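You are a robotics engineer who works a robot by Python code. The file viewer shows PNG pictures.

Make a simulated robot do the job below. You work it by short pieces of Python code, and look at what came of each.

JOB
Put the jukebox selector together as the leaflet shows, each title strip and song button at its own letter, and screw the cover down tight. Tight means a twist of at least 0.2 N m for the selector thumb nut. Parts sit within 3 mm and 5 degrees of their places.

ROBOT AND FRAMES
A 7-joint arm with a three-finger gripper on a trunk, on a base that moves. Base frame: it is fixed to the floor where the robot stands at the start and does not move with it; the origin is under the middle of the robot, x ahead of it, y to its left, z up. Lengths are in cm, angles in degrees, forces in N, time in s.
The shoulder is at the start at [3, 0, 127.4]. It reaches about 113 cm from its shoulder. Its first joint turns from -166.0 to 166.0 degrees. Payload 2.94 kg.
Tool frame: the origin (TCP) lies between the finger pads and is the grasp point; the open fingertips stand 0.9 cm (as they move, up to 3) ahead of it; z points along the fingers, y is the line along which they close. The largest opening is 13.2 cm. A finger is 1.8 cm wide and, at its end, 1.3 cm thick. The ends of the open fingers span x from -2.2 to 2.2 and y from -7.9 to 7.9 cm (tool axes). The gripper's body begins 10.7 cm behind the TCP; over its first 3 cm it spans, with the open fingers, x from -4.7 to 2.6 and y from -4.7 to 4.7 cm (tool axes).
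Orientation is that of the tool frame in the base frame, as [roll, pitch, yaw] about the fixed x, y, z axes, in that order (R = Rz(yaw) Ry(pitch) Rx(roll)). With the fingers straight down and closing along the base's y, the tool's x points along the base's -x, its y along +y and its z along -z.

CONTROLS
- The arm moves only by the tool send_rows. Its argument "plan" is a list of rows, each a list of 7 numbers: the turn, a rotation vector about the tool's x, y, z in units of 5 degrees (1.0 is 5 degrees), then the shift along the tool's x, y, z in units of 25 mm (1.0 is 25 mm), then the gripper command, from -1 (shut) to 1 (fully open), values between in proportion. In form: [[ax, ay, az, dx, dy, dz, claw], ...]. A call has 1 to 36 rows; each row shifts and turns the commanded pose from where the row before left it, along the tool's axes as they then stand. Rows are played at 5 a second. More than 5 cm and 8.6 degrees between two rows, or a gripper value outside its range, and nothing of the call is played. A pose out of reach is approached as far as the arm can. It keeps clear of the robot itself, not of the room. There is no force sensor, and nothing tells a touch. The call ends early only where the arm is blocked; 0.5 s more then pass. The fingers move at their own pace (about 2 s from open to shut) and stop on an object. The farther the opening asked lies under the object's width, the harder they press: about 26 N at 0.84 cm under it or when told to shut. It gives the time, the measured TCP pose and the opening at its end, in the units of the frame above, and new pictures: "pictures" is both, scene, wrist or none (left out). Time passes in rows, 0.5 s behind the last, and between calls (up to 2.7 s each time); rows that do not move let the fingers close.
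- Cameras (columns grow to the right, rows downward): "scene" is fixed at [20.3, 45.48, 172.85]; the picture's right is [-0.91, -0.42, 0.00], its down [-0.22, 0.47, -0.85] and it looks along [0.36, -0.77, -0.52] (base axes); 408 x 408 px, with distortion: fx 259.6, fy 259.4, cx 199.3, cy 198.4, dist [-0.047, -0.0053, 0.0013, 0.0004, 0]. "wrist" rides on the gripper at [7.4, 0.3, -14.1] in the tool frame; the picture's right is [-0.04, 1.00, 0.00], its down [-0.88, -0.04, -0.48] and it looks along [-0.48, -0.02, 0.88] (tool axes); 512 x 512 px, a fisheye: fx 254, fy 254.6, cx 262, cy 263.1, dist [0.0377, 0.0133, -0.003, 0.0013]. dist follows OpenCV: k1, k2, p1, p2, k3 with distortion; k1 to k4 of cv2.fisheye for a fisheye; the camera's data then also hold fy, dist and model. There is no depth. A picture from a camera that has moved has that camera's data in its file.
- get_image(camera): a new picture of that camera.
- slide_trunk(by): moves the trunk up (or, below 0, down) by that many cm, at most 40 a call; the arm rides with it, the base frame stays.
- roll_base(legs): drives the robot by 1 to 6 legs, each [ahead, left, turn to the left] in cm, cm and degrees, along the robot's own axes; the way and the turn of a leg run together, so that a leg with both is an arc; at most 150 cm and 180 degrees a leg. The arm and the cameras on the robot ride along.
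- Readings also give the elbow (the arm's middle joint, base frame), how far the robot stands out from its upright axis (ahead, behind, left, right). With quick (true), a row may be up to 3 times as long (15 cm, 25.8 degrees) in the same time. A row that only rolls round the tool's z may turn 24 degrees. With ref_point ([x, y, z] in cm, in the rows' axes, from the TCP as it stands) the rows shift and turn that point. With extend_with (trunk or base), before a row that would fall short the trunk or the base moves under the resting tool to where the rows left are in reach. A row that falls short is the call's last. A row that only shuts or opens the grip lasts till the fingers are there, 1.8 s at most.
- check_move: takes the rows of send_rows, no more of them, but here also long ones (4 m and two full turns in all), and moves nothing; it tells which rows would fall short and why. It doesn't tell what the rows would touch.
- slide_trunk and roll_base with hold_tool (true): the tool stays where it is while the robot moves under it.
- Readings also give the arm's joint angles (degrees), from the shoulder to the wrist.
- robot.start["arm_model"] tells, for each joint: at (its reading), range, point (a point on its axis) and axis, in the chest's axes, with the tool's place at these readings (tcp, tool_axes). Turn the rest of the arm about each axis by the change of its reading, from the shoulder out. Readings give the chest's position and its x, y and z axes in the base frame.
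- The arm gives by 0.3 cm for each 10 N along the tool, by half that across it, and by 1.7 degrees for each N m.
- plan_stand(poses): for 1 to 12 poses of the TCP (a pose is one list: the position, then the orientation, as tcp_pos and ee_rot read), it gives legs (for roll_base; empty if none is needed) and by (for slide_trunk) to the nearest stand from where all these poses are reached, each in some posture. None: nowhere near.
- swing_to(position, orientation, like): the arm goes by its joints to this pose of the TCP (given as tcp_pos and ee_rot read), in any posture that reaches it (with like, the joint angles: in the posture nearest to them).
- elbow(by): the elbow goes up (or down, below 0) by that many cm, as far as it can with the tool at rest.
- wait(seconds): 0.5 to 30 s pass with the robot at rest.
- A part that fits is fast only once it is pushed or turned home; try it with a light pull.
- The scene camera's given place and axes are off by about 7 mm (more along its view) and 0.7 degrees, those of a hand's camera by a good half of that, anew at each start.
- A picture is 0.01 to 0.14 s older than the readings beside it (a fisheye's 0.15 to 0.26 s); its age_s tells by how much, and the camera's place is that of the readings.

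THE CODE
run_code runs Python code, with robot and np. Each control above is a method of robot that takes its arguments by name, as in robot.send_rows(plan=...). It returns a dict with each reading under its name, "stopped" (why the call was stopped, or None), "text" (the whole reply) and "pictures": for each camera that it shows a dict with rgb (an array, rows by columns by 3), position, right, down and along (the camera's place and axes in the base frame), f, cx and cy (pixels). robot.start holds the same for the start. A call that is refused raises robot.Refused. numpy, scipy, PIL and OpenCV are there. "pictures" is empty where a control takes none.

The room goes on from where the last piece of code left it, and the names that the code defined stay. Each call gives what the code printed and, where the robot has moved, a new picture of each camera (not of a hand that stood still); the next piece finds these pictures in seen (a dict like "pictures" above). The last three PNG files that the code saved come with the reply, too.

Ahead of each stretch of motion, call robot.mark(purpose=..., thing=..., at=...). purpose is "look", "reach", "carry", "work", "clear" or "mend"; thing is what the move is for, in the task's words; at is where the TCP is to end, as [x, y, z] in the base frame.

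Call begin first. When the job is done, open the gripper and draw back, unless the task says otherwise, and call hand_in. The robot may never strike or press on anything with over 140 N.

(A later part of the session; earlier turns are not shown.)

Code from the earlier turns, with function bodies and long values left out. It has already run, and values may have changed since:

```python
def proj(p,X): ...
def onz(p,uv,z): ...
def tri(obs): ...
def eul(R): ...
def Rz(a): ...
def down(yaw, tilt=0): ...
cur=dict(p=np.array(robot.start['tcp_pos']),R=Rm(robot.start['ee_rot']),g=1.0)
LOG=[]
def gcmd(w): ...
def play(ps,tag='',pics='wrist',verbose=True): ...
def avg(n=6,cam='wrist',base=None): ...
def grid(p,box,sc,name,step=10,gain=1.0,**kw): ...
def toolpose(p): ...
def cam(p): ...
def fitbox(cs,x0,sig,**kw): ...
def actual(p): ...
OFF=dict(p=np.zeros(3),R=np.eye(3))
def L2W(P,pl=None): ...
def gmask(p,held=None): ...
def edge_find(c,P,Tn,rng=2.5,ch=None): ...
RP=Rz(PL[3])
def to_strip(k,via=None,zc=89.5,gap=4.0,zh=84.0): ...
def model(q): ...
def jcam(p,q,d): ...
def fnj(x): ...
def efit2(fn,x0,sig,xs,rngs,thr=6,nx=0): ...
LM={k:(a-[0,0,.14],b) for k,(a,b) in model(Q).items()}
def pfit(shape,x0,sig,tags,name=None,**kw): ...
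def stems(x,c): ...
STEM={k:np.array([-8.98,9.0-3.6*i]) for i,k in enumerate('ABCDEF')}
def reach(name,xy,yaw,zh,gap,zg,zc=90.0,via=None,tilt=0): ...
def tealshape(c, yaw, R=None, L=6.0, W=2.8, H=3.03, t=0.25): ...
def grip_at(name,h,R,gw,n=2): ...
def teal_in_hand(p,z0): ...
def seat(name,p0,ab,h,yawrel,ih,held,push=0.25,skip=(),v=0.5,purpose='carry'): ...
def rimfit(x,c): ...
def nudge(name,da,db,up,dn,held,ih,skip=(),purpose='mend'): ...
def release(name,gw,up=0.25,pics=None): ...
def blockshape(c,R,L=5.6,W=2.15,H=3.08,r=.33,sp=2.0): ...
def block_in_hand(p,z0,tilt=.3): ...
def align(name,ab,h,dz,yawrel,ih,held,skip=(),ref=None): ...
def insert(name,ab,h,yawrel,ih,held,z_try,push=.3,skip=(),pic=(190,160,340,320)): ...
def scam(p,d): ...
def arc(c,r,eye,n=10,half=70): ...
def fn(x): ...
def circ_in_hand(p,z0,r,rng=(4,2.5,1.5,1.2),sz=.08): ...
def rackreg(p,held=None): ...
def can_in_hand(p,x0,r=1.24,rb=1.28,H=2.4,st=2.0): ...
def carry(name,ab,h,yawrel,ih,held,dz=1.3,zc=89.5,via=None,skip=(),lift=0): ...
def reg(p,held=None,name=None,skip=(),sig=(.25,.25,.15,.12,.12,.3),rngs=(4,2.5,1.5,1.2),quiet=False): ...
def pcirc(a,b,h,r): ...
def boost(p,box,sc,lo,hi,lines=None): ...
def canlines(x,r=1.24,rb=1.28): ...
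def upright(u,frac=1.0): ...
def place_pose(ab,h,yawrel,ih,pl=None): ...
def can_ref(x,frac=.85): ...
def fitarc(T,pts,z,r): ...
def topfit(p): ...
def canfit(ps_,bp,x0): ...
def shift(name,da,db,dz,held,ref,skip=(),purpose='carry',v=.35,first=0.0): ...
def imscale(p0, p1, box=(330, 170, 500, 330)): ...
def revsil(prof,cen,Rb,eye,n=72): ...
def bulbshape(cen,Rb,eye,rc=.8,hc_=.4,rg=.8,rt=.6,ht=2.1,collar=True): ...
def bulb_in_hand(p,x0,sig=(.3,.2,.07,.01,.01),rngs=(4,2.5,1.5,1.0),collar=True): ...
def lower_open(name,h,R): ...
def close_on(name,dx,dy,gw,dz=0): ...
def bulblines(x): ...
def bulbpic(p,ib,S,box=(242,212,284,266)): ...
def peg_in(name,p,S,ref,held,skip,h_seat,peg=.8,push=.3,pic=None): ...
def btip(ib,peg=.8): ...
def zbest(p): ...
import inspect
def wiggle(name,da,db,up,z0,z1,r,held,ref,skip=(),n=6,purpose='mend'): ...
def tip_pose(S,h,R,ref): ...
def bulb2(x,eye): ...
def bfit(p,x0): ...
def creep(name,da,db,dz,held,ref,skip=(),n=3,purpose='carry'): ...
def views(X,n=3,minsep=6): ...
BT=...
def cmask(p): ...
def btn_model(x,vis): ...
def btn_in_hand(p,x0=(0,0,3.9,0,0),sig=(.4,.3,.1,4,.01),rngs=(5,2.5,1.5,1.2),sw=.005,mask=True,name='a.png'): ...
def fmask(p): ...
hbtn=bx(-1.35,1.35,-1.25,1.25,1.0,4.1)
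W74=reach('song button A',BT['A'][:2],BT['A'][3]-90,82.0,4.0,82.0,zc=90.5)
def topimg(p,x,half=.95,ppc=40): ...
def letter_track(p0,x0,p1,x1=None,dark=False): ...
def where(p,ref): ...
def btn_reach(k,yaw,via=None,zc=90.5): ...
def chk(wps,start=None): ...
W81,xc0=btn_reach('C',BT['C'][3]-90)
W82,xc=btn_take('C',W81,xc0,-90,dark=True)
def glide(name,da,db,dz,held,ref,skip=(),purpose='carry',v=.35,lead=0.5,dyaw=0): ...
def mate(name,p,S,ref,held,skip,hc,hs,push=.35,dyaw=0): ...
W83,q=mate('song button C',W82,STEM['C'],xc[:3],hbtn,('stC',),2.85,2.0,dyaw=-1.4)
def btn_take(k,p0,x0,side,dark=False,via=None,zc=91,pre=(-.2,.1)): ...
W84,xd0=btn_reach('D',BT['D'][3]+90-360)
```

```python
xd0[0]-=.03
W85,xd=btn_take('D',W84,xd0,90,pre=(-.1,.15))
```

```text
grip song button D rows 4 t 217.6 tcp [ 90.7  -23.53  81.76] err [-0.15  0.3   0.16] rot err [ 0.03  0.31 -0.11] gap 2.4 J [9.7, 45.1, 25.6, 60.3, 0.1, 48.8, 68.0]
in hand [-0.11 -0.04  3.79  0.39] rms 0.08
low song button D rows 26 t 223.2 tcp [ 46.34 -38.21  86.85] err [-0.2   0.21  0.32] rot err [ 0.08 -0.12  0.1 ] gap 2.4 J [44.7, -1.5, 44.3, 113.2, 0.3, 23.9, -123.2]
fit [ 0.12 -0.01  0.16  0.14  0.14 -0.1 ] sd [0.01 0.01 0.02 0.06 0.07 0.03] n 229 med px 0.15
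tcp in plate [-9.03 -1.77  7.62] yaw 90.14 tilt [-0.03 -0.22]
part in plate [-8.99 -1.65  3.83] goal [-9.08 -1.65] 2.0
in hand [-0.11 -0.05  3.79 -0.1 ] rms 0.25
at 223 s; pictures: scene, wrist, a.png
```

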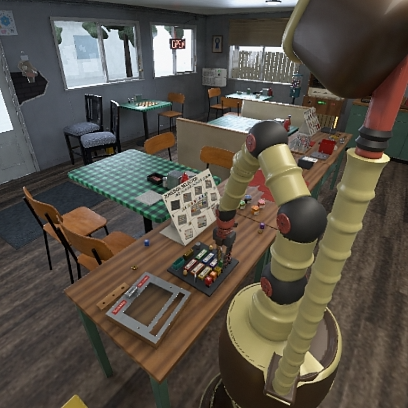

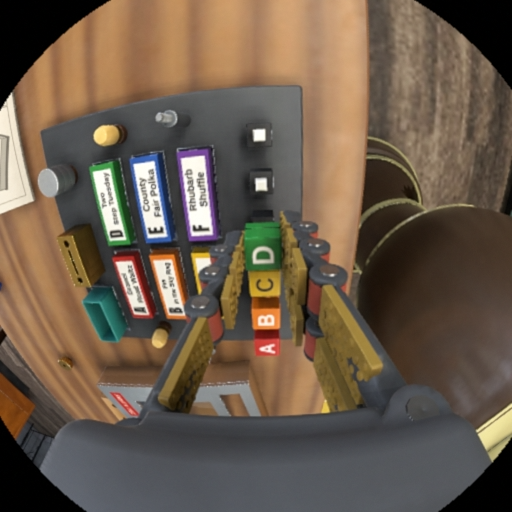

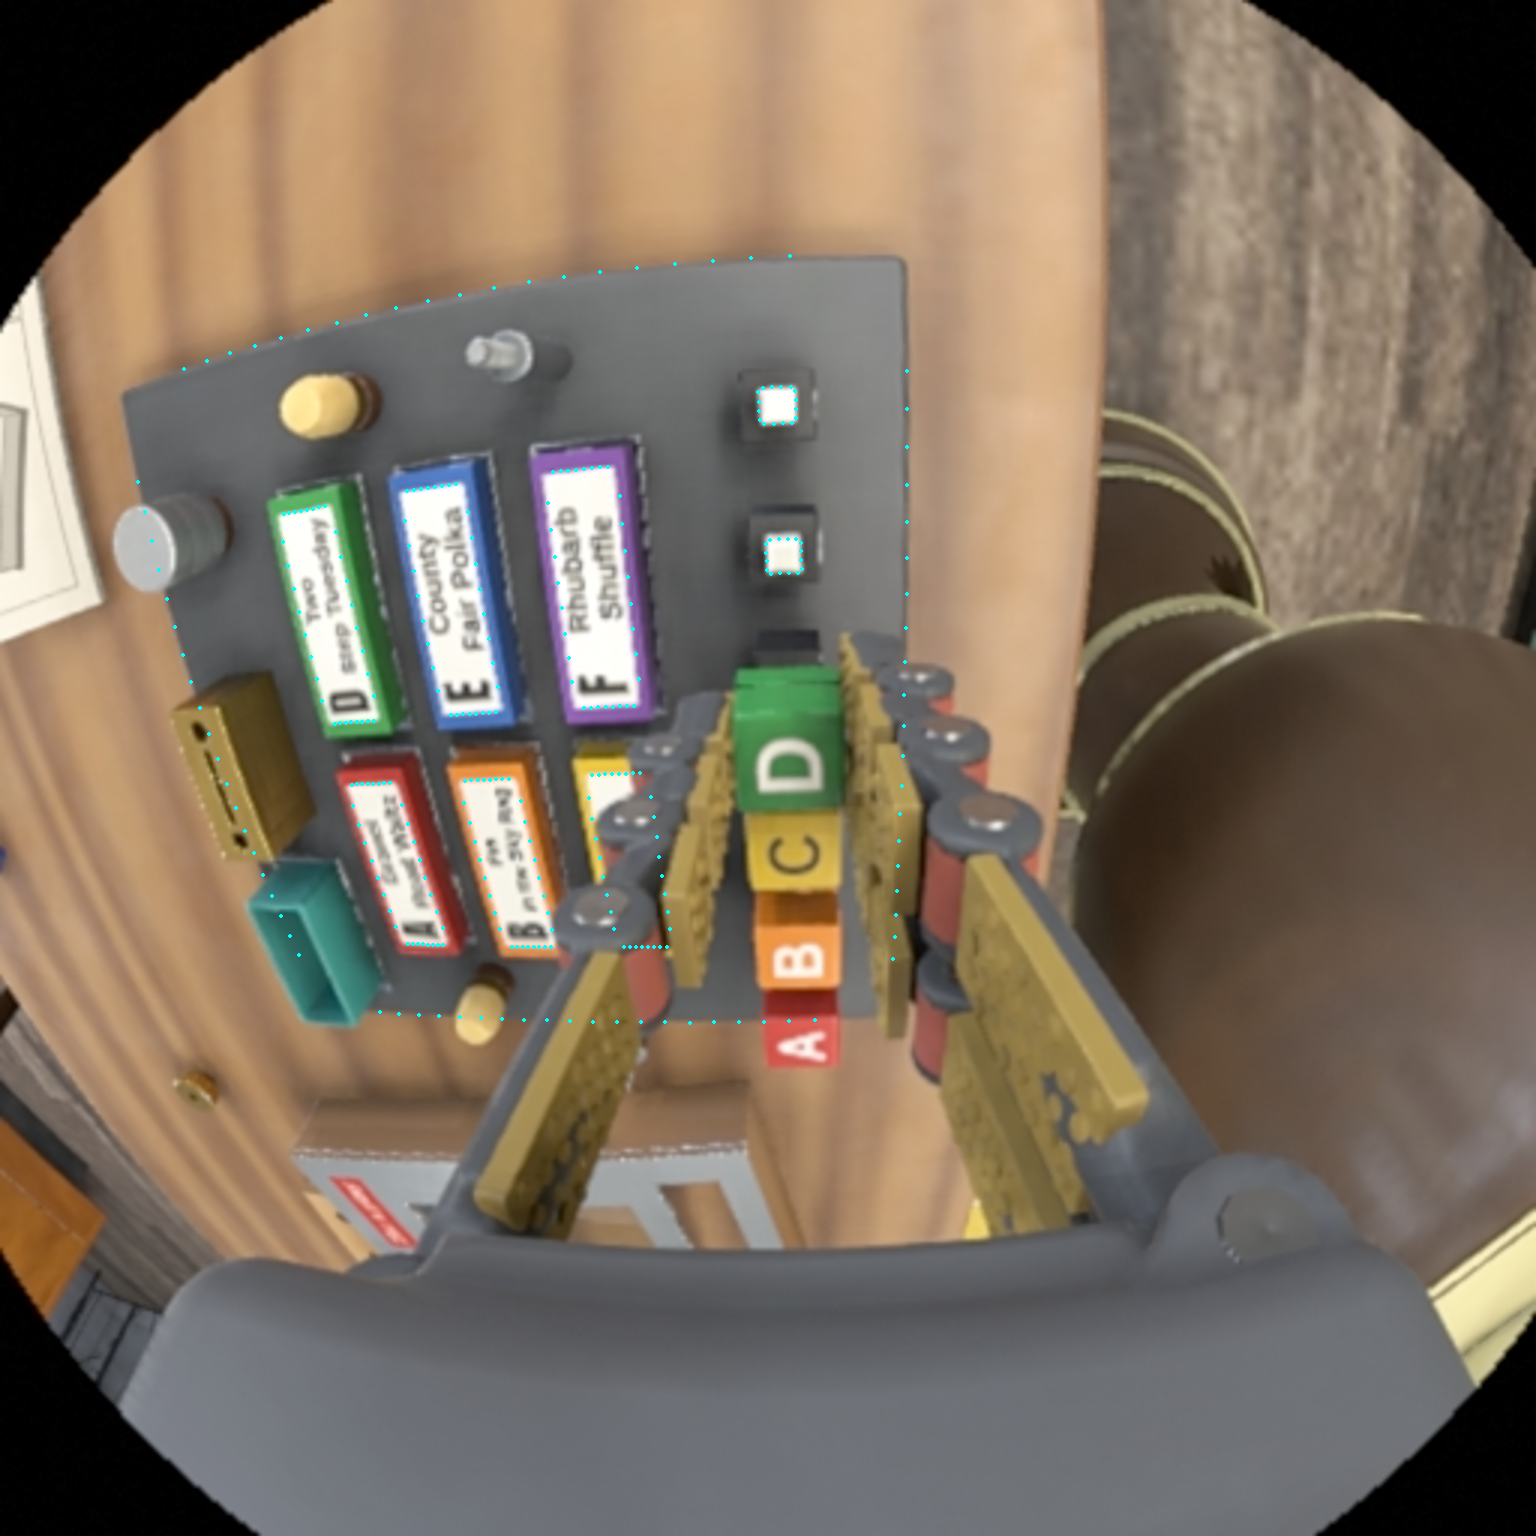

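```python
W86,q=mate('song button D',W85,STEM['D'],xd[:3],hbtn,('stD',),2.85,2.0)
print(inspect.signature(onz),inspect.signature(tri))
c=cam(W74); print(onz(c,[[89,336],[69,160]],78.1))
cs=[cmask(W84),cmask(LOG[38]),cmask(LOG[42])]
x=fitbox(cs[:1],np.r_[BT['E'][:2],80.78,BT['E'][3],2.35,2.35,2.7],[.4,.4,.01,5,.01,.01,.01],rngs=(4,2.5,1.5,1.2),thr=5)
x2=fitbox(cs[1:],np.r_[BT['E'][:2],80.78,BT['E'][3],2.35,2.35,2.7],[.4,.4,.01,5,.01,.01,.01],rngs=(4,2.5,1.5,1.2),thr=5)
grid(W84,(0,300,260,450),5,'a.png',gain=1.3)
```

```text
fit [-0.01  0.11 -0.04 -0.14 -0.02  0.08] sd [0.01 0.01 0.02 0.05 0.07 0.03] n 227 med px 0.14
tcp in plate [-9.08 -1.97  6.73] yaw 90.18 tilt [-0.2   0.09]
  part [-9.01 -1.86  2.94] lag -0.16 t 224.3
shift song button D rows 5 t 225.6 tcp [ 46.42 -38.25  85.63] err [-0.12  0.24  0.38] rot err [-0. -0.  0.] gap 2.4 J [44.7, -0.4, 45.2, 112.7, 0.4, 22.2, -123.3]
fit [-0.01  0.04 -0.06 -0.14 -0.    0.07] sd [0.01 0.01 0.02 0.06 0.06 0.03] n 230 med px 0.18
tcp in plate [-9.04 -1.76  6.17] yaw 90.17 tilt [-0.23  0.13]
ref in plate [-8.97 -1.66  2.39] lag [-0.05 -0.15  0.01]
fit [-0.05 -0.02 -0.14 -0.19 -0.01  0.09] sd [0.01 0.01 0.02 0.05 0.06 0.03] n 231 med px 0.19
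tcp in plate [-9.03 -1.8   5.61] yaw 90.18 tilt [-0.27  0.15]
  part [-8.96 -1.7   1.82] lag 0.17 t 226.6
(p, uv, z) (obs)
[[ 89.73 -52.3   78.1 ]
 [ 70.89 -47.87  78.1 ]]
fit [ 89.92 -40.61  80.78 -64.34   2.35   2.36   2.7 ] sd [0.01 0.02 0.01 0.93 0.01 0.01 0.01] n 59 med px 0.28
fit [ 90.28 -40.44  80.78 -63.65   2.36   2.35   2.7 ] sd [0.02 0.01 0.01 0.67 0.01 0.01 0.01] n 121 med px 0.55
at 227 s; pictures: scene, wrist, a.png
```

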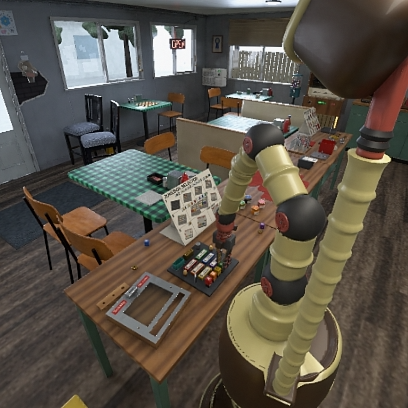

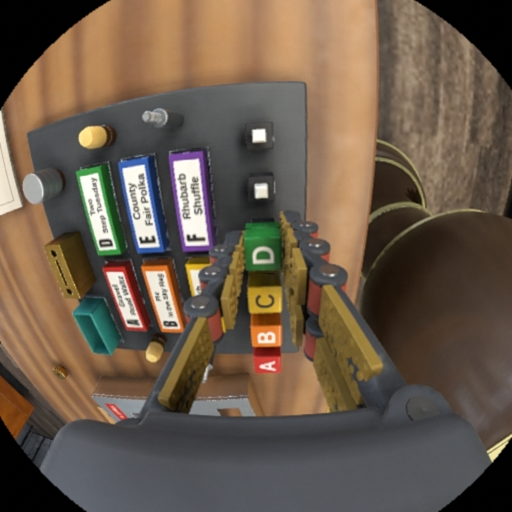

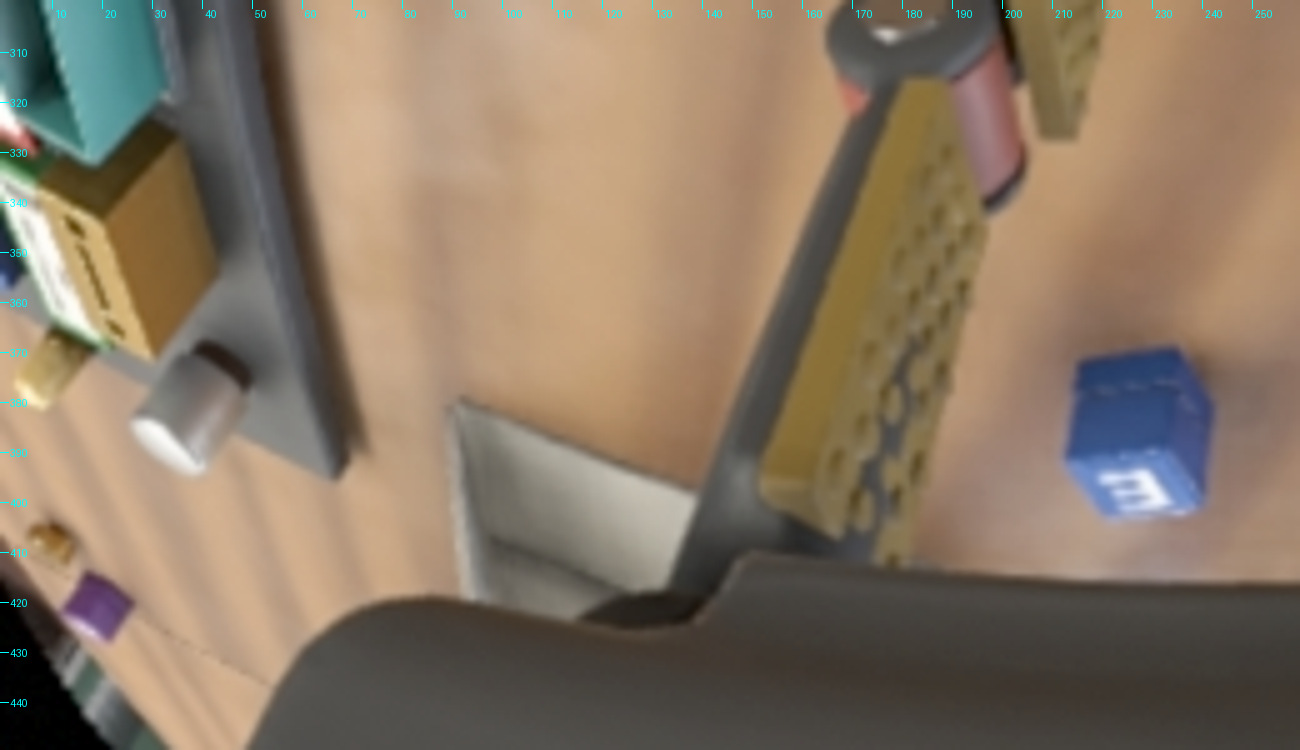

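```python
BT['E']=np.array([90.05,-40.55,80.78,-63.9])
LM.pop('stD')
release('song button D',3.4,up=.25)
W87,xe0=btn_reach('E',BT['E'][3]+90,via=[(np.array([73,-36.0,90.2]),down(30),gcmd(4.0))])
```

```text
release song button D rows 2 t 227.5 tcp [ 46.47 -38.38  85.11] err [-0.07  0.11  0.34] rot err [0.12 0.08 0.  ] gap 3.42 J [44.8, 0.3, 45.6, 112.2, 0.3, 21.8, -123.2]
over song button E rows 17 t 231.5 tcp [ 90.01 -41.02  81.91] err [-0.09 -0.25  0.31] rot err [0.18 0.09 0.3 ] gap 4.08 J [22.7, 52.3, 21.2, 52.2, 0.1, 54.0, -49.3]
fit [-0.16 -0.03  3.61  0.41  0.    2.33  2.7 ] sd [0.03 0.01 0.06 0.56 0.01 0.   0.  ] n 43 med px 0.22
z by pose 3.81
fit [-0.19 -0.04  3.72  0.51  0.    2.35  2.75] sd [0.01 0.01 0.   0.59 0.01 0.02 0.03] n 42 med px 0.11
at 231 s; pictures: scene, wrist, a.png
```

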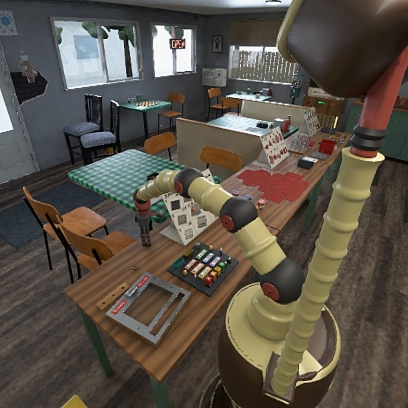

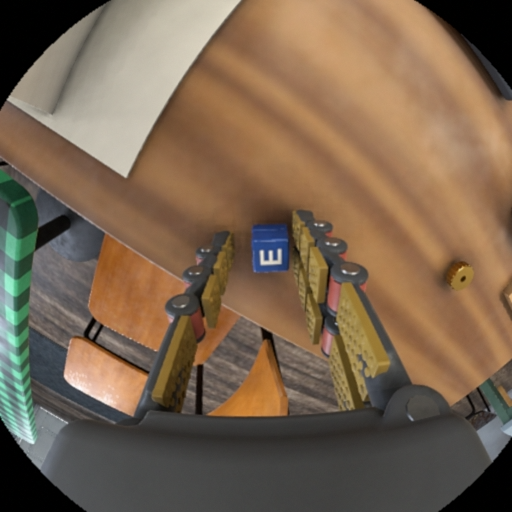

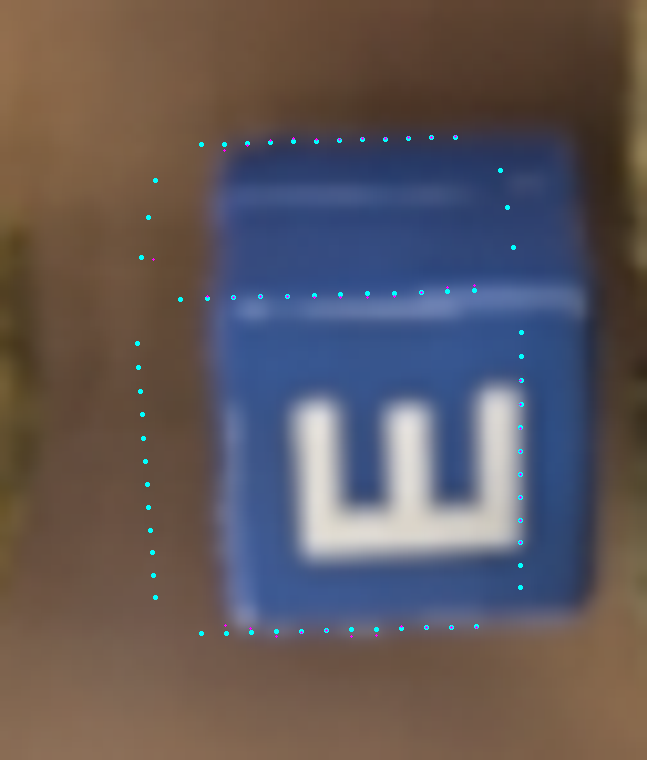

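```python
def btn_fit(p,y0=0,x0=0):
    z=(actual(p)[0][2]+p['tcp'][2])/2-78.1
    x=btn_in_hand(p,[x0,y0,z,0,0],rngs=(3,2,1.5,1.2)); print('z by pose',round(z,2))
    zz=.5*(x[2]+.11)+.5*(z-.1)
    return btn_in_hand(p,[x[0]-.43*(zz-x[2]),x[1],zz,x[3],0],sig=(.3,.3,.005,4,.01),rngs=(2,1.5,1.2),sw=.05)
xe0=btn_fit(W87,.43,-.18)
```

```text
fit [-0.14  0.42  3.59 -0.79  0.    2.33  2.7 ] sd [0.02 0.01 0.05 0.4  0.01 0.   0.  ] n 66 med px 0.29
z by pose 3.81
fit [-0.19  0.43  3.71 -0.61  0.    2.35  2.74] sd [0.01 0.01 0.   0.39 0.01 0.01 0.02] n 66 med px 0.22
at 231 s; pictures: a.png
```

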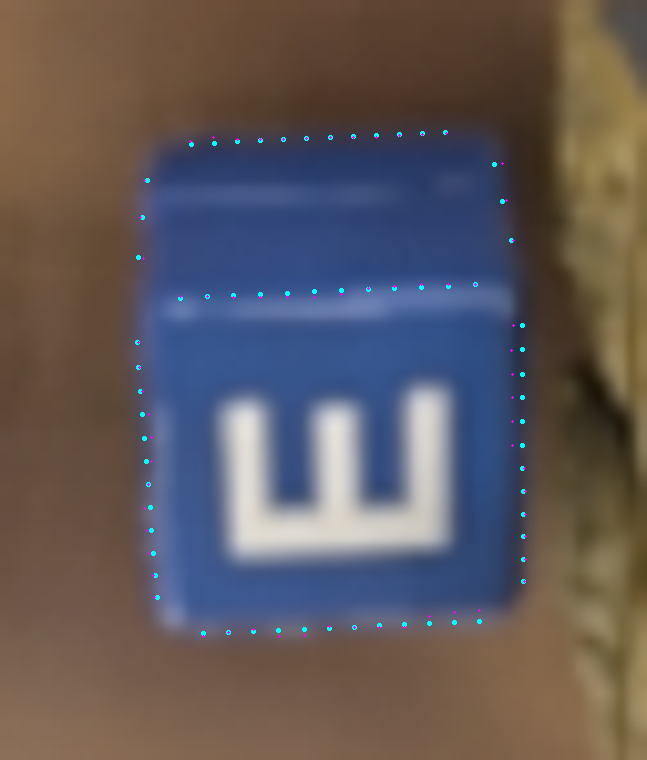

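```python
W88,xe=btn_take('E',W87,xe0,90,pre=(-.05,.05),via=[(np.array([73,-37.0,90.7]),down(32),None)])
```

```text
grip song button E rows 4 t 233.6 tcp [ 90.03 -40.47  81.98] err [-0.04 -0.1   0.38] rot err [ 0.18  0.09 -0.1 ] gap 2.41 J [22.4, 52.0, 21.3, 52.5, 0.2, 54.0, -48.7]
in hand [ 0.08 -0.05  3.71 -0.92] rms 0.11
low song button E rows 18 t 237.5 tcp [ 45.9  -41.61  86.74] err [0.06 0.25 0.29] rot err [-0.08  0.12 -0.  ] gap 2.41 J [48.4, 0.7, 43.5, 110.5, -0.4, 25.3, -126.1]
fit [-0.07 -0.01  0.38 -0.07  0.1   0.13] sd [0.01 0.01 0.02 0.06 0.07 0.04] n 187 med px 0.17
tcp in plate [-8.93 -5.1   7.77] yaw 90.06 tilt [0.27 0.14]
part in plate [-8.89 -5.19  4.06] goal [-9.03 -5.35] 2.0
in hand [ 0.09 -0.06  3.71 -0.39] rms 0.16
at 238 s; pictures: scene, wrist, a.png
```

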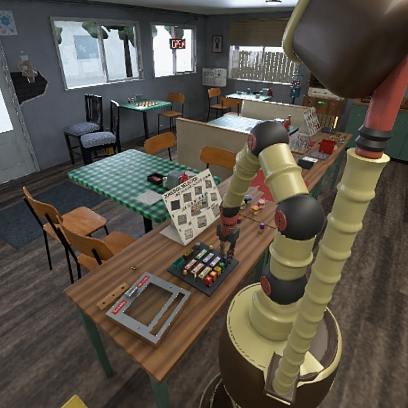

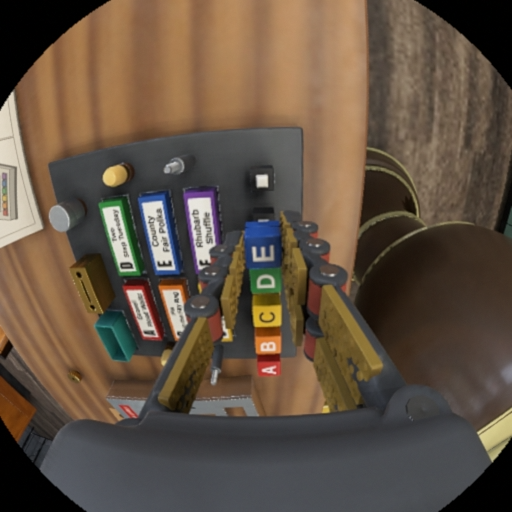

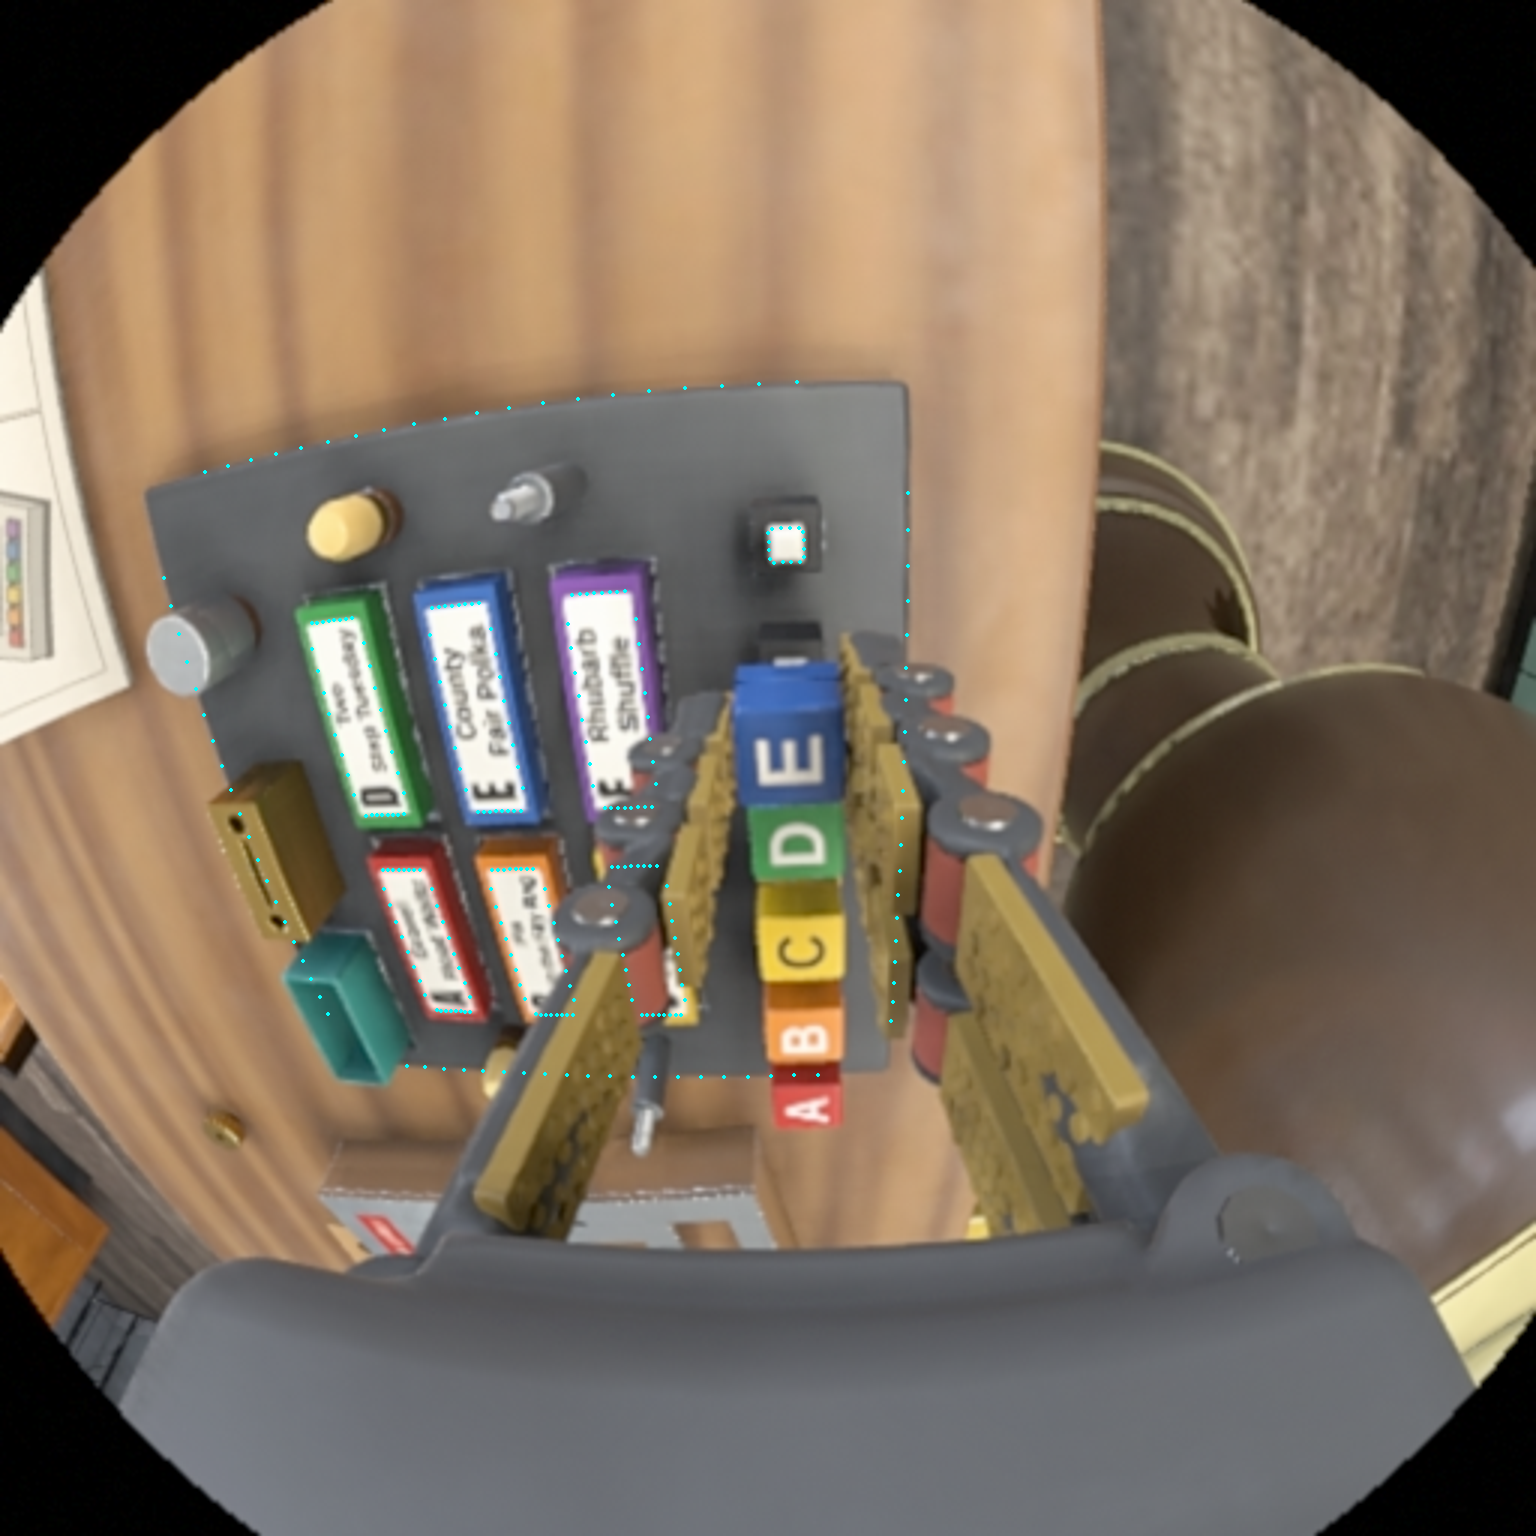

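```python
def resid(p,held,skip=()):
    c=cam(p); m=gmask(p,held)
    for k,(P,Tn) in LM.items():
        if k in skip: continue
        P=L2W(P); Tn=Tn@RP.T; q,n,b=edge_find(c,P,Tn,1.5); ok=(b>6)&~m[np.clip(q[:,1].round().astype(int),0,511),np.clip(q[:,0].round().astype(int),0,511)]
        r=((q-proj(c,P))*n).sum(1); L_=len(P)
        s=''; tn=np.round(LM[k][1][:,:2]).astype(int)
        for t in np.unique(tn,axis=0):
            g=ok&(tn==t).all(1)
            if g.sum(): s+=' %s:%+.2f(%d)'%(tuple(int(v) for v in t),np.median(r[g]),g.sum())
        print(k,s)
resid(W88,hbtn,('stE',)); print()
resid(W86,hbtn)
print(W88['tcp'],toolpose(W88)[0],cur['p'])
```

```text
outline  (-1, 0):-0.04(8) (0, -1):+0.54(4) (0, 1):+0.49(18) (1, 0):-0.20(20)
sA  (-1, 0):+0.16(5) (0, -1):+0.45(7) (0, 1):+0.05(8) (1, 0):+0.01(8)
sB  (0, 1):+0.01(3) (1, 0):+0.04(8)
sC 
sD  (-1, 0):-0.15(8) (0, -1):+0.16(8) (0, 1):-0.07(8) (1, 0):-0.08(8)
sE  (-1, 0):-0.21(8) (0, -1):+0.10(8) (0, 1):+0.17(8) (1, 0):+0.02(8)
sF  (0, -1):-0.89(5) (0, 1):+0.67(7) (1, 0):-0.22(8)
stF  (-1, 0):-0.18(4) (0, -1):+0.12(4) (0, 1):-0.19(4) (1, 0):+1.23(4)

outline  (-1, 0):-0.01(8) (0, -1):+0.57(7) (0, 1):+0.10(18) (1, 0):-0.23(20)
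sA  (-1, 0):+0.23(8) (0, -1):+0.35(8) (0, 1):+0.12(8) (1, 0):+0.06(8)
sB  (0, -1):+0.07(4) (0, 1):-0.02(8) (1, 0):+0.10(8)
sC 
sD  (-1, 0):-0.22(8) (0, -1):+0.03(8) (0, 1):+0.08(8) (1, 0):-0.04(8)
sE  (-1, 0):-0.21(8) (0, -1):-0.03(8) (0, 1):+0.06(8) (1, 0):+0.15(8)
sF  (-1, 0):-0.03(6) (0, -1):-0.83(8) (0, 1):+0.88(8) (1, 0):-0.20(8)
stE  (-1, 0):-0.14(4) (0, -1):+0.19(4) (0, 1):-0.08(4) (1, 0):+1.98(4)
stF  (-1, 0):-0.32(4) (0, -1):+0.03(4) (0, 1):-0.40(4) (1, 0):-0.11(4)
[ 45.9  -41.61  86.74] [ 46.1  -41.47  86.82] [ 45.84 -41.86  86.45]
at 238 s; pictures: none, as the robot has not moved
```

```python
def mate(name,p,S,ref,held,skip,hc,hs,push=.35,dyaw=0):
    S=np.asarray(S[:2]); q=where(p,ref); e=S-q[:2]; q[2]-=max(0,p['d'][2]+.05)*.8
    p,q,lag=glide(name,*(e*.8),hc+.25-q[2],held,ref,skip,v=.3,dyaw=dyaw); e=S-q[:2]
    if np.abs(e).max()>.16:
        p,q,lag=glide(name,*(e*.85),-.08,held,ref,skip,lead=1); e=S-q[:2]
        if np.abs(e).max()>.16: print('not centred'); return p,q
    if np.abs(e).max()>.06: p,q=shift(name,*(e*.8),hc-.45-q[2],held,ref,skip,v=.25,first=-.04); lag=q[2]-(hc-.45)
    else: p,q,lag=glide(name,0,0,hc-.45-q[2],held,ref,skip,v=.25)
    if lag>.22: print('on the rim?',lag); return p,q
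    p,q,lag=glide(name,0,0,hs-push-q[2],held,ref,skip,purpose='work',v=.3); return p,q
W89,q=mate('song button E',W88,STEM['E'],xe[:3],hbtn,('stE',),2.85,2.0,push=.42,dyaw=-.5)
print(W89['tcp'],cur['p'])
print(chk([(cur['p']+[0,0,5.5],None,None),([37.1,-81.8,90],down(-77.6),None),([37.1,-81.8,81.6],None,None)]))
print(chk([(cur['p']+[0,0,5.5],None,None),([37.1,-81.8,90],down(102.4),None),([37.1,-81.8,81.6],None,None)]))
print(robot.plan_stand(poses=[[37.1,-81.8,81.6]+list(eul(down(102.4)))]))
```

```text
fit [-0.12  0.08 -0.06 -0.05  0.03  0.  ] sd [0.01 0.01 0.03 0.06 0.08 0.05] n 163 med px 0.15
tcp in plate [-9.11 -5.31  6.78] yaw 89.47 tilt [0.03 0.08]
  part [-9.06 -5.4   3.07] lag -0.38 t 238.4
shift song button E rows 5 t 239.7 tcp [ 45.78 -41.92  85.61] err [-0.02  0.09  0.44] rot err [-0.05  0.22 -0.1 ] gap 2.41 J [48.9, 2.1, 44.4, 109.7, -0.2, 23.8, -126.3]
fit [-0.16  0.1   0.    0.05 -0.02 -0.03] sd [0.01 0.01 0.03 0.06 0.08 0.05] n 159 med px 0.18
tcp in plate [-9.07 -5.41  6.14] yaw 89.52 tilt [0.01 0.02]
ref in plate [-9.02 -5.5   2.43] lag [ 0.04  0.09 -0.03]
fit [-0.04  0.07 -0.21  0.02 -0.12  0.04] sd [0.01 0.01 0.02 0.06 0.07 0.05] n 160 med px 0.16
tcp in plate [-9.05 -5.39  5.76] yaw 89.52 tilt [-0.18 -0.08]
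  part [-8.98 -5.48  2.05] lag 0.47 t 240.4
[ 45.67 -41.78  85.3 ] [ 45.8  -42.01  84.32]
['every row is in reach', 25]
['would fall short: row 13 (row 13: joint 7 at its end (1 is at the shoulder); short by 3.5 cm and 3.0 degrees; no clear posture reaches the last pose from here; it does with the base -10.0 cm ahead and 0.0 to the left; it does with the tool turned by [3.0, -15.0, 0.0] degrees about the base axes; with extend_with the robot looks for a place from which the rows are in reach)', 16]
{'stopped': None, 'text': 'legs: [[-7.5, -7.5, 0.0]]\nby: 0.0', 'legs': [[-7.5, -7.5, 0.0]], 'by': 0.0, 'pictures': {}}
at 240 s; pictures: scene, wrist
```

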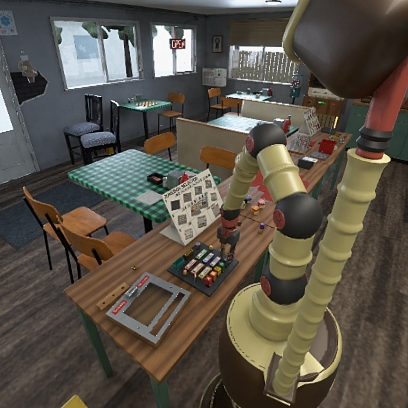

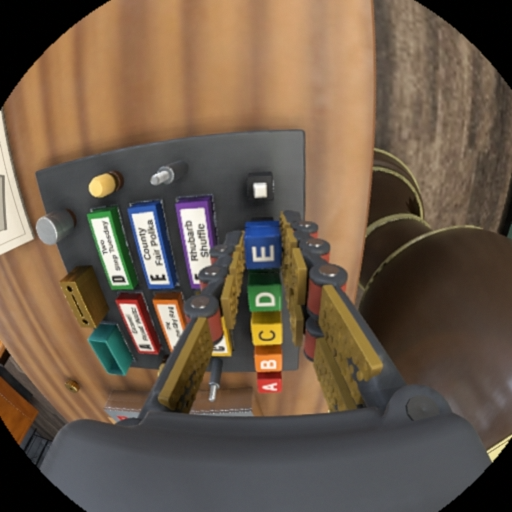

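```python
LM.pop('stE')
release('song button E',3.4,up=.45)
W90=reach('song button F',BT['F'][:2],BT['F'][3]-90,81.9,4.0,81.9,zc=90.5)
grid(W90,(215,185,325,295),7,'b.png',gain=1.3)
xf0=btn_fit(W90,-.1,.1)
```

```text
release song button E rows 2 t 241.4 tcp [ 45.46 -41.96  85.17] err [-0.34  0.05  0.4 ] rot err [ 0.04  0.2  -0.1 ] gap 3.43 J [49.1, 2.5, 44.7, 109.6, 0.0, 23.3, -126.7]
over song button F rows 25 t 246.9 tcp [ 37.08 -81.75  82.23] err [-0.07  0.09  0.63] rot err [ 0.17  0.14 -0.09] gap 4.05 J [75.6, 45.2, 25.3, 60.3, 0.0, 49.2, 2.0]
fit [ 0.11 -0.14  3.88 -0.56 -0.    2.33  2.7 ] sd [0.02 0.01 0.05 0.37 0.01 0.   0.  ] n 66 med px 0.2
z by pose 4.07
fit [ 0.07 -0.14  3.98 -0.6  -0.    2.35  2.73] sd [0.01 0.01 0.   0.37 0.01 0.01 0.03] n 66 med px 0.18
at 247 s; pictures: scene, wrist, b.png, a.png
```

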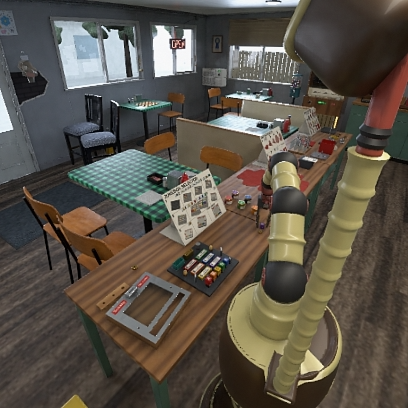

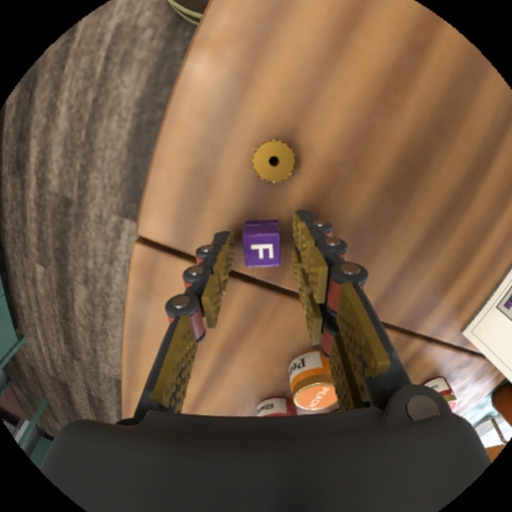

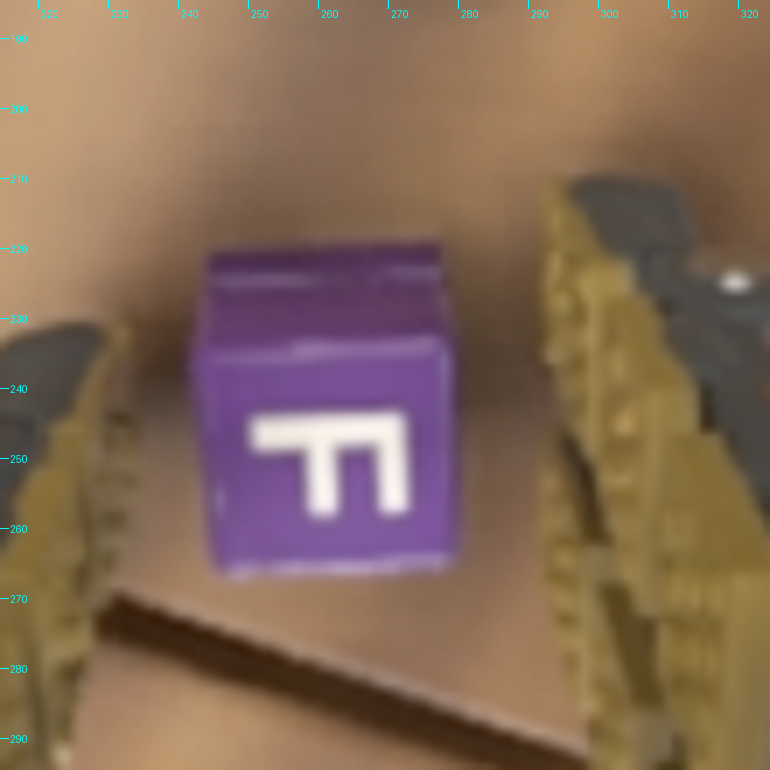

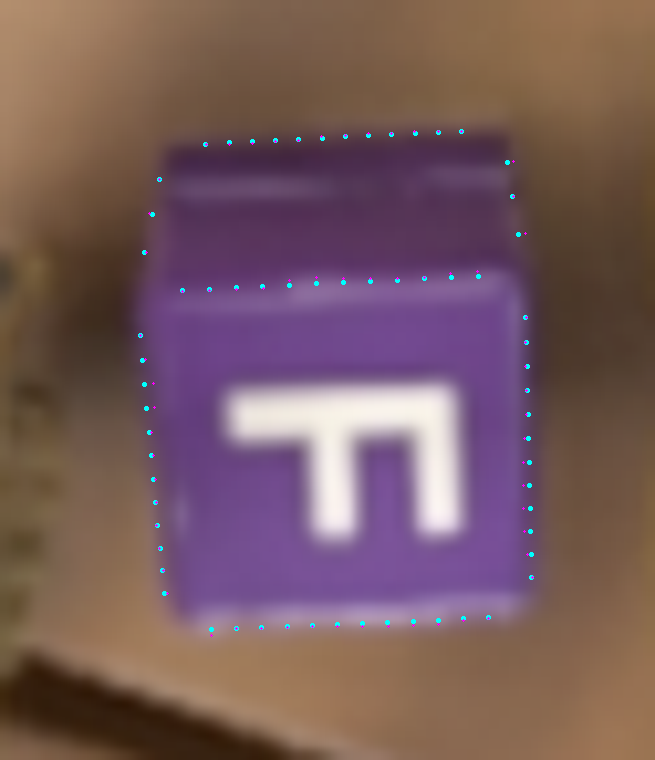

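```python
resid(W83,hbtn)
W91,xf=btn_take('F',W90,xf0,-90,pre=(-.17,.1))
resid(W91,hbtn,('stF',))
```

```text
outline  (-1, 0):+0.04(20) (0, -1):+0.28(9) (0, 1):+0.11(12) (1, 0):-0.95(4)
sA  (-1, 0):-0.18(8) (0, -1):+0.16(8) (0, 1):-0.10(8) (1, 0):-0.09(8)
sB  (-1, 0):-0.15(8) (0, -1):-0.08(8) (0, 1):-0.11(8) (1, 0):-0.27(8)
sC  (-1, 0):-0.03(8) (0, -1):-0.26(6) (0, 1):-0.13(8) (1, 0):-0.16(1)
sD  (-1, 0):-0.21(8) (0, -1):+0.05(7) (0, 1):+0.05(8) (1, 0):+0.04(5)
sE  (-1, 0):+0.08(8) (0, -1):+0.02(1) (0, 1):+0.10(4)
sF 
stF  (-1, 0):-0.77(4) (0, -1):+0.07(4) (0, 1):-0.15(4) (1, 0):+0.03(4)
grip song button F rows 2 t 248.5 tcp [ 37.07 -81.71  82.22] err [-0.08  0.13  0.62] rot err [-0.02  0.1  -0.19] gap 2.41 J [75.6, 44.9, 25.6, 60.6, 0.0, 48.6, 2.1]
in hand [ 0.   -0.06  3.98  0.23] rms 0.12
low song button F rows 16 t 252.2 tcp [ 44.58 -45.18  87.21] err [-0.48  0.23  0.49] rot err [-0.1   0.02  0.2 ] gap 2.41 J [52.8, 2.6, 42.6, 107.7, -0.1, 26.9, 48.9]
fit [ 0.01 -0.19 -0.01  0.07 -0.22 -0.12] sd [0.01 0.02 0.02 0.07 0.07 0.04] n 224 med px 0.18
tcp in plate [-9.28 -9.01  7.63] yaw -89.8 tilt [0.02 0.04]
part in plate [-9.33 -9.01  3.65] goal [-9.15 -8.9 ] 2.0
in hand [ 0.   -0.06  3.98  0.24] rms 0.14
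outline  (0, -1):+0.52(18) (0, 1):+0.25(12) (1, 0):-0.70(11)
sA  (0, -1):+0.09(8) (0, 1):+0.04(7) (1, 0):-0.02(8)
sB  (-1, 0):-0.28(8) (0, -1):-0.14(8) (0, 1):-0.11(8) (1, 0):-0.16(8)
sC  (-1, 0):-0.23(8) (0, -1):-0.10(8) (0, 1):-0.18(8) (1, 0):-0.29(8)
sD  (-1, 0):-0.32(8) (0, -1):-0.02(8) (0, 1):-0.05(8) (1, 0):+0.14(8)
sE  (-1, 0):-0.33(8) (0, -1):+0.06(8) (0, 1):+0.05(8) (1, 0):-0.06(8)
sF  (-1, 0):+0.08(8) (0, -1):-0.87(8) (0, 1):+0.66(8) (1, 0):-0.53(8)
at 252 s; pictures: scene, wrist, a.png
```

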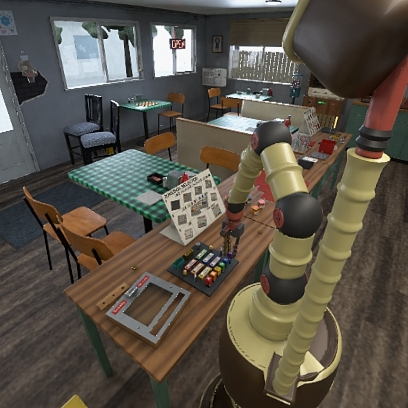

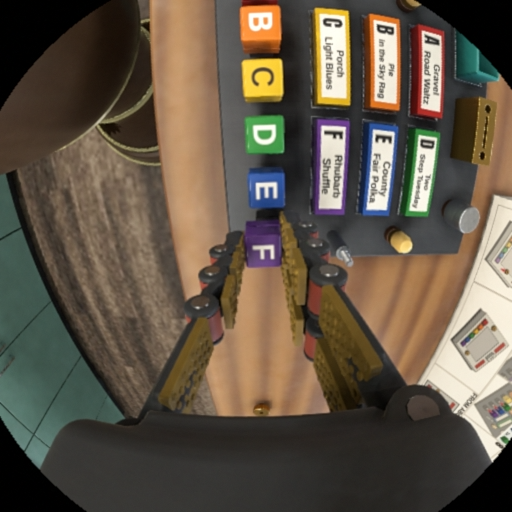

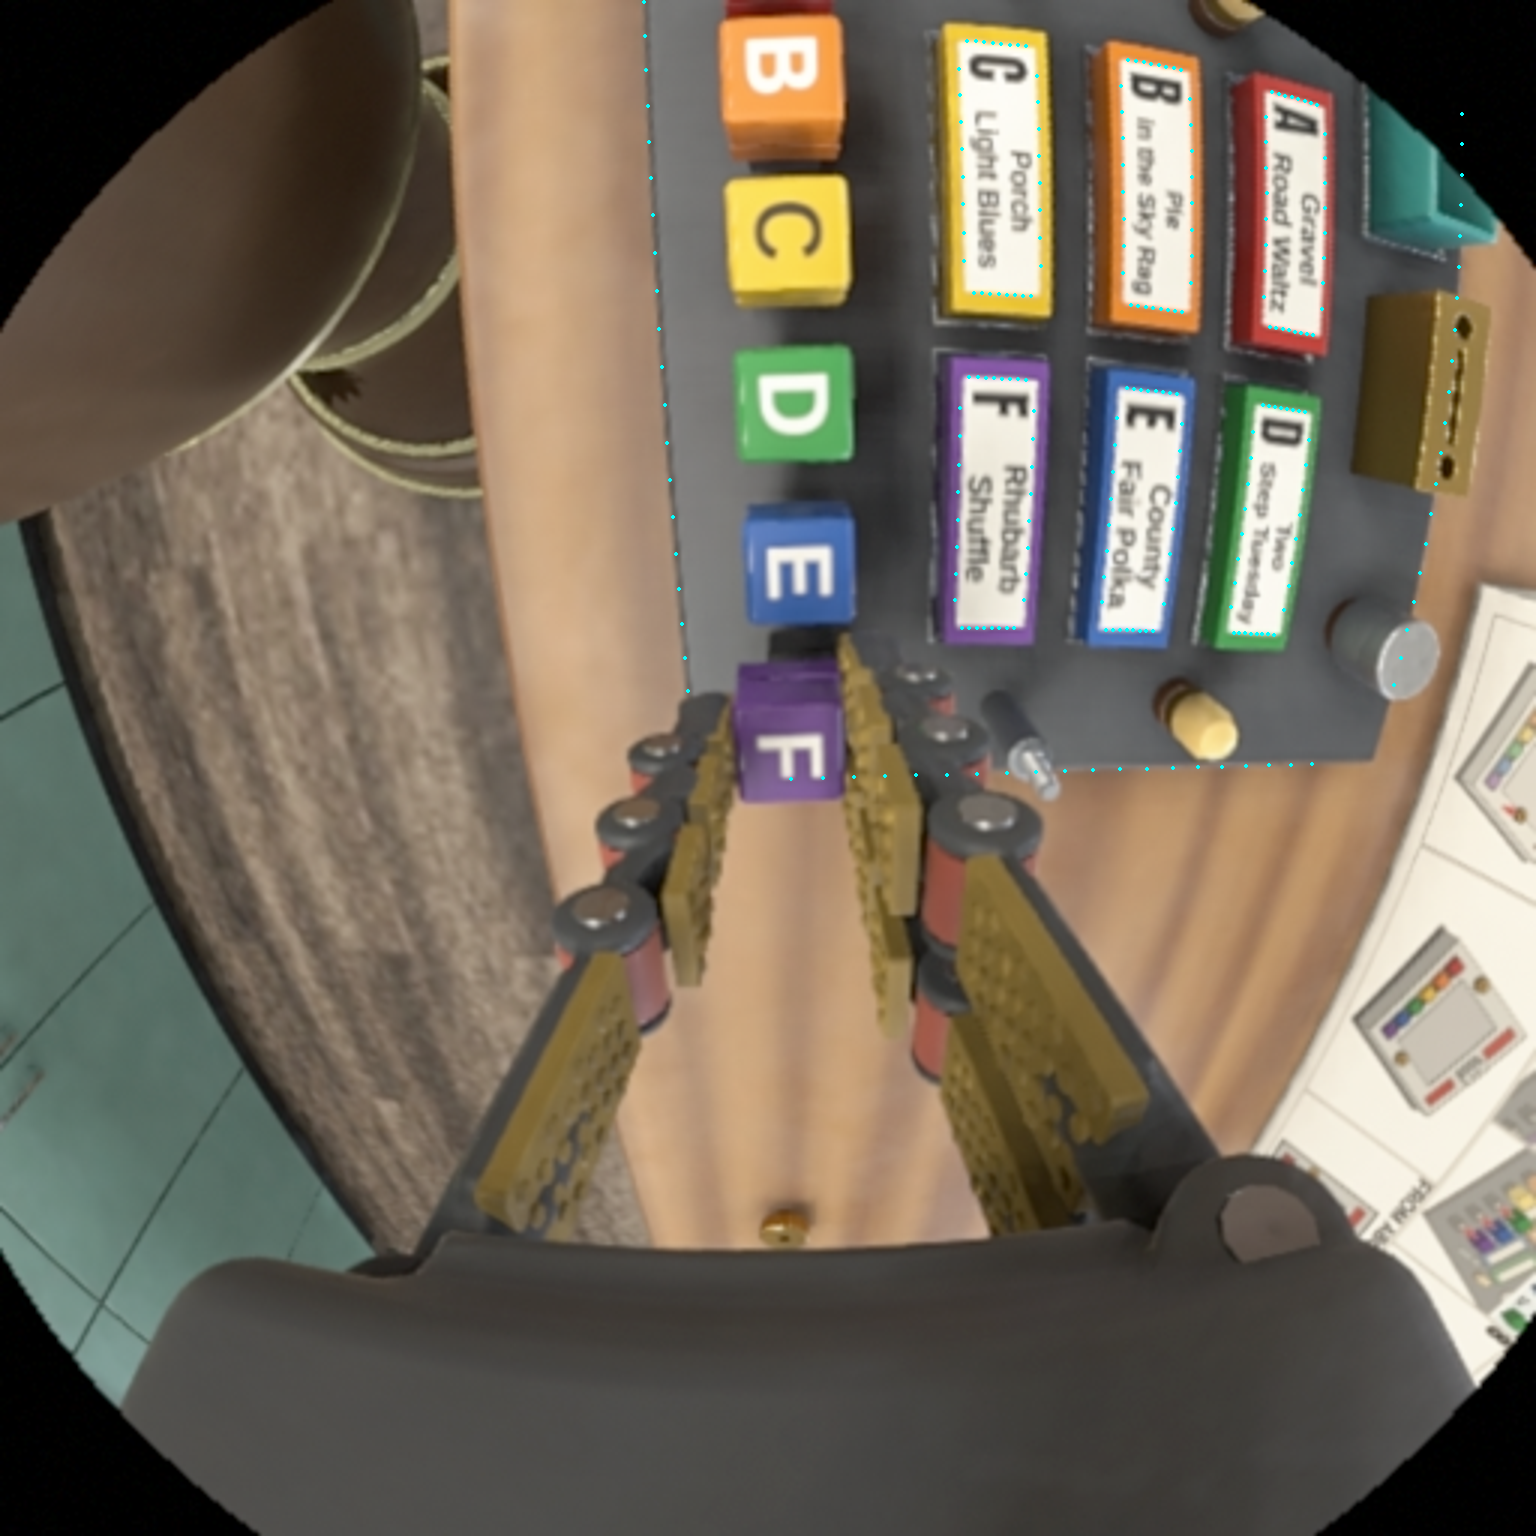

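```python
W92,q=mate('song button F',W91,STEM['F'],xf[:3],hbtn,('stF','sF'),2.85,2.0,push=.4)
print(W92['tcp'],cur['p'])
grid(W92,(215,0,325,295),4,'a.png',gain=1.3)
```

```text
fit [ 0.09 -0.04  0.07  0.02 -0.17  0.05] sd [0.01 0.02 0.02 0.07 0.07 0.04] n 190 med px 0.15
tcp in plate [-8.86 -9.01  7.16] yaw -89.73 tilt [-0.03  0.04]
  part [-8.92 -9.    3.17] lag 0.04 t 252.9
shift song button F rows 5 t 254.1 tcp [ 45.1  -45.41  85.83] err [-0.19  0.04  0.4 ] rot err [0.06 0.29 0.2 ] gap 2.41 J [52.5, 4.4, 43.3, 106.5, -0.3, 26.0, 49.4]
fit [ 0.17  0.03 -0.04 -0.09 -0.33 -0.05] sd [0.01 0.02 0.02 0.07 0.07 0.05] n 184 med px 0.17
tcp in plate [-8.86 -9.03  6.45] yaw -89.77 tilt [-0.22 -0.05]
ref in plate [-8.93 -9.03  2.47] lag [-0.04  0.04 -0.07]
fit [ 0.17 -0.08 -0.21 -0.08 -0.22 -0.11] sd [0.01 0.01 0.02 0.07 0.07 0.04] n 171 med px 0.15
tcp in plate [-8.88 -9.04  5.94] yaw -89.73 tilt [-0.03 -0.18]
  part [-8.93 -9.05  1.95] lag 0.36 t 255.1
[ 45.1  -45.31  85.44] [ 45.29 -45.45  84.56]
at 255 s; pictures: scene, wrist, a.png
```

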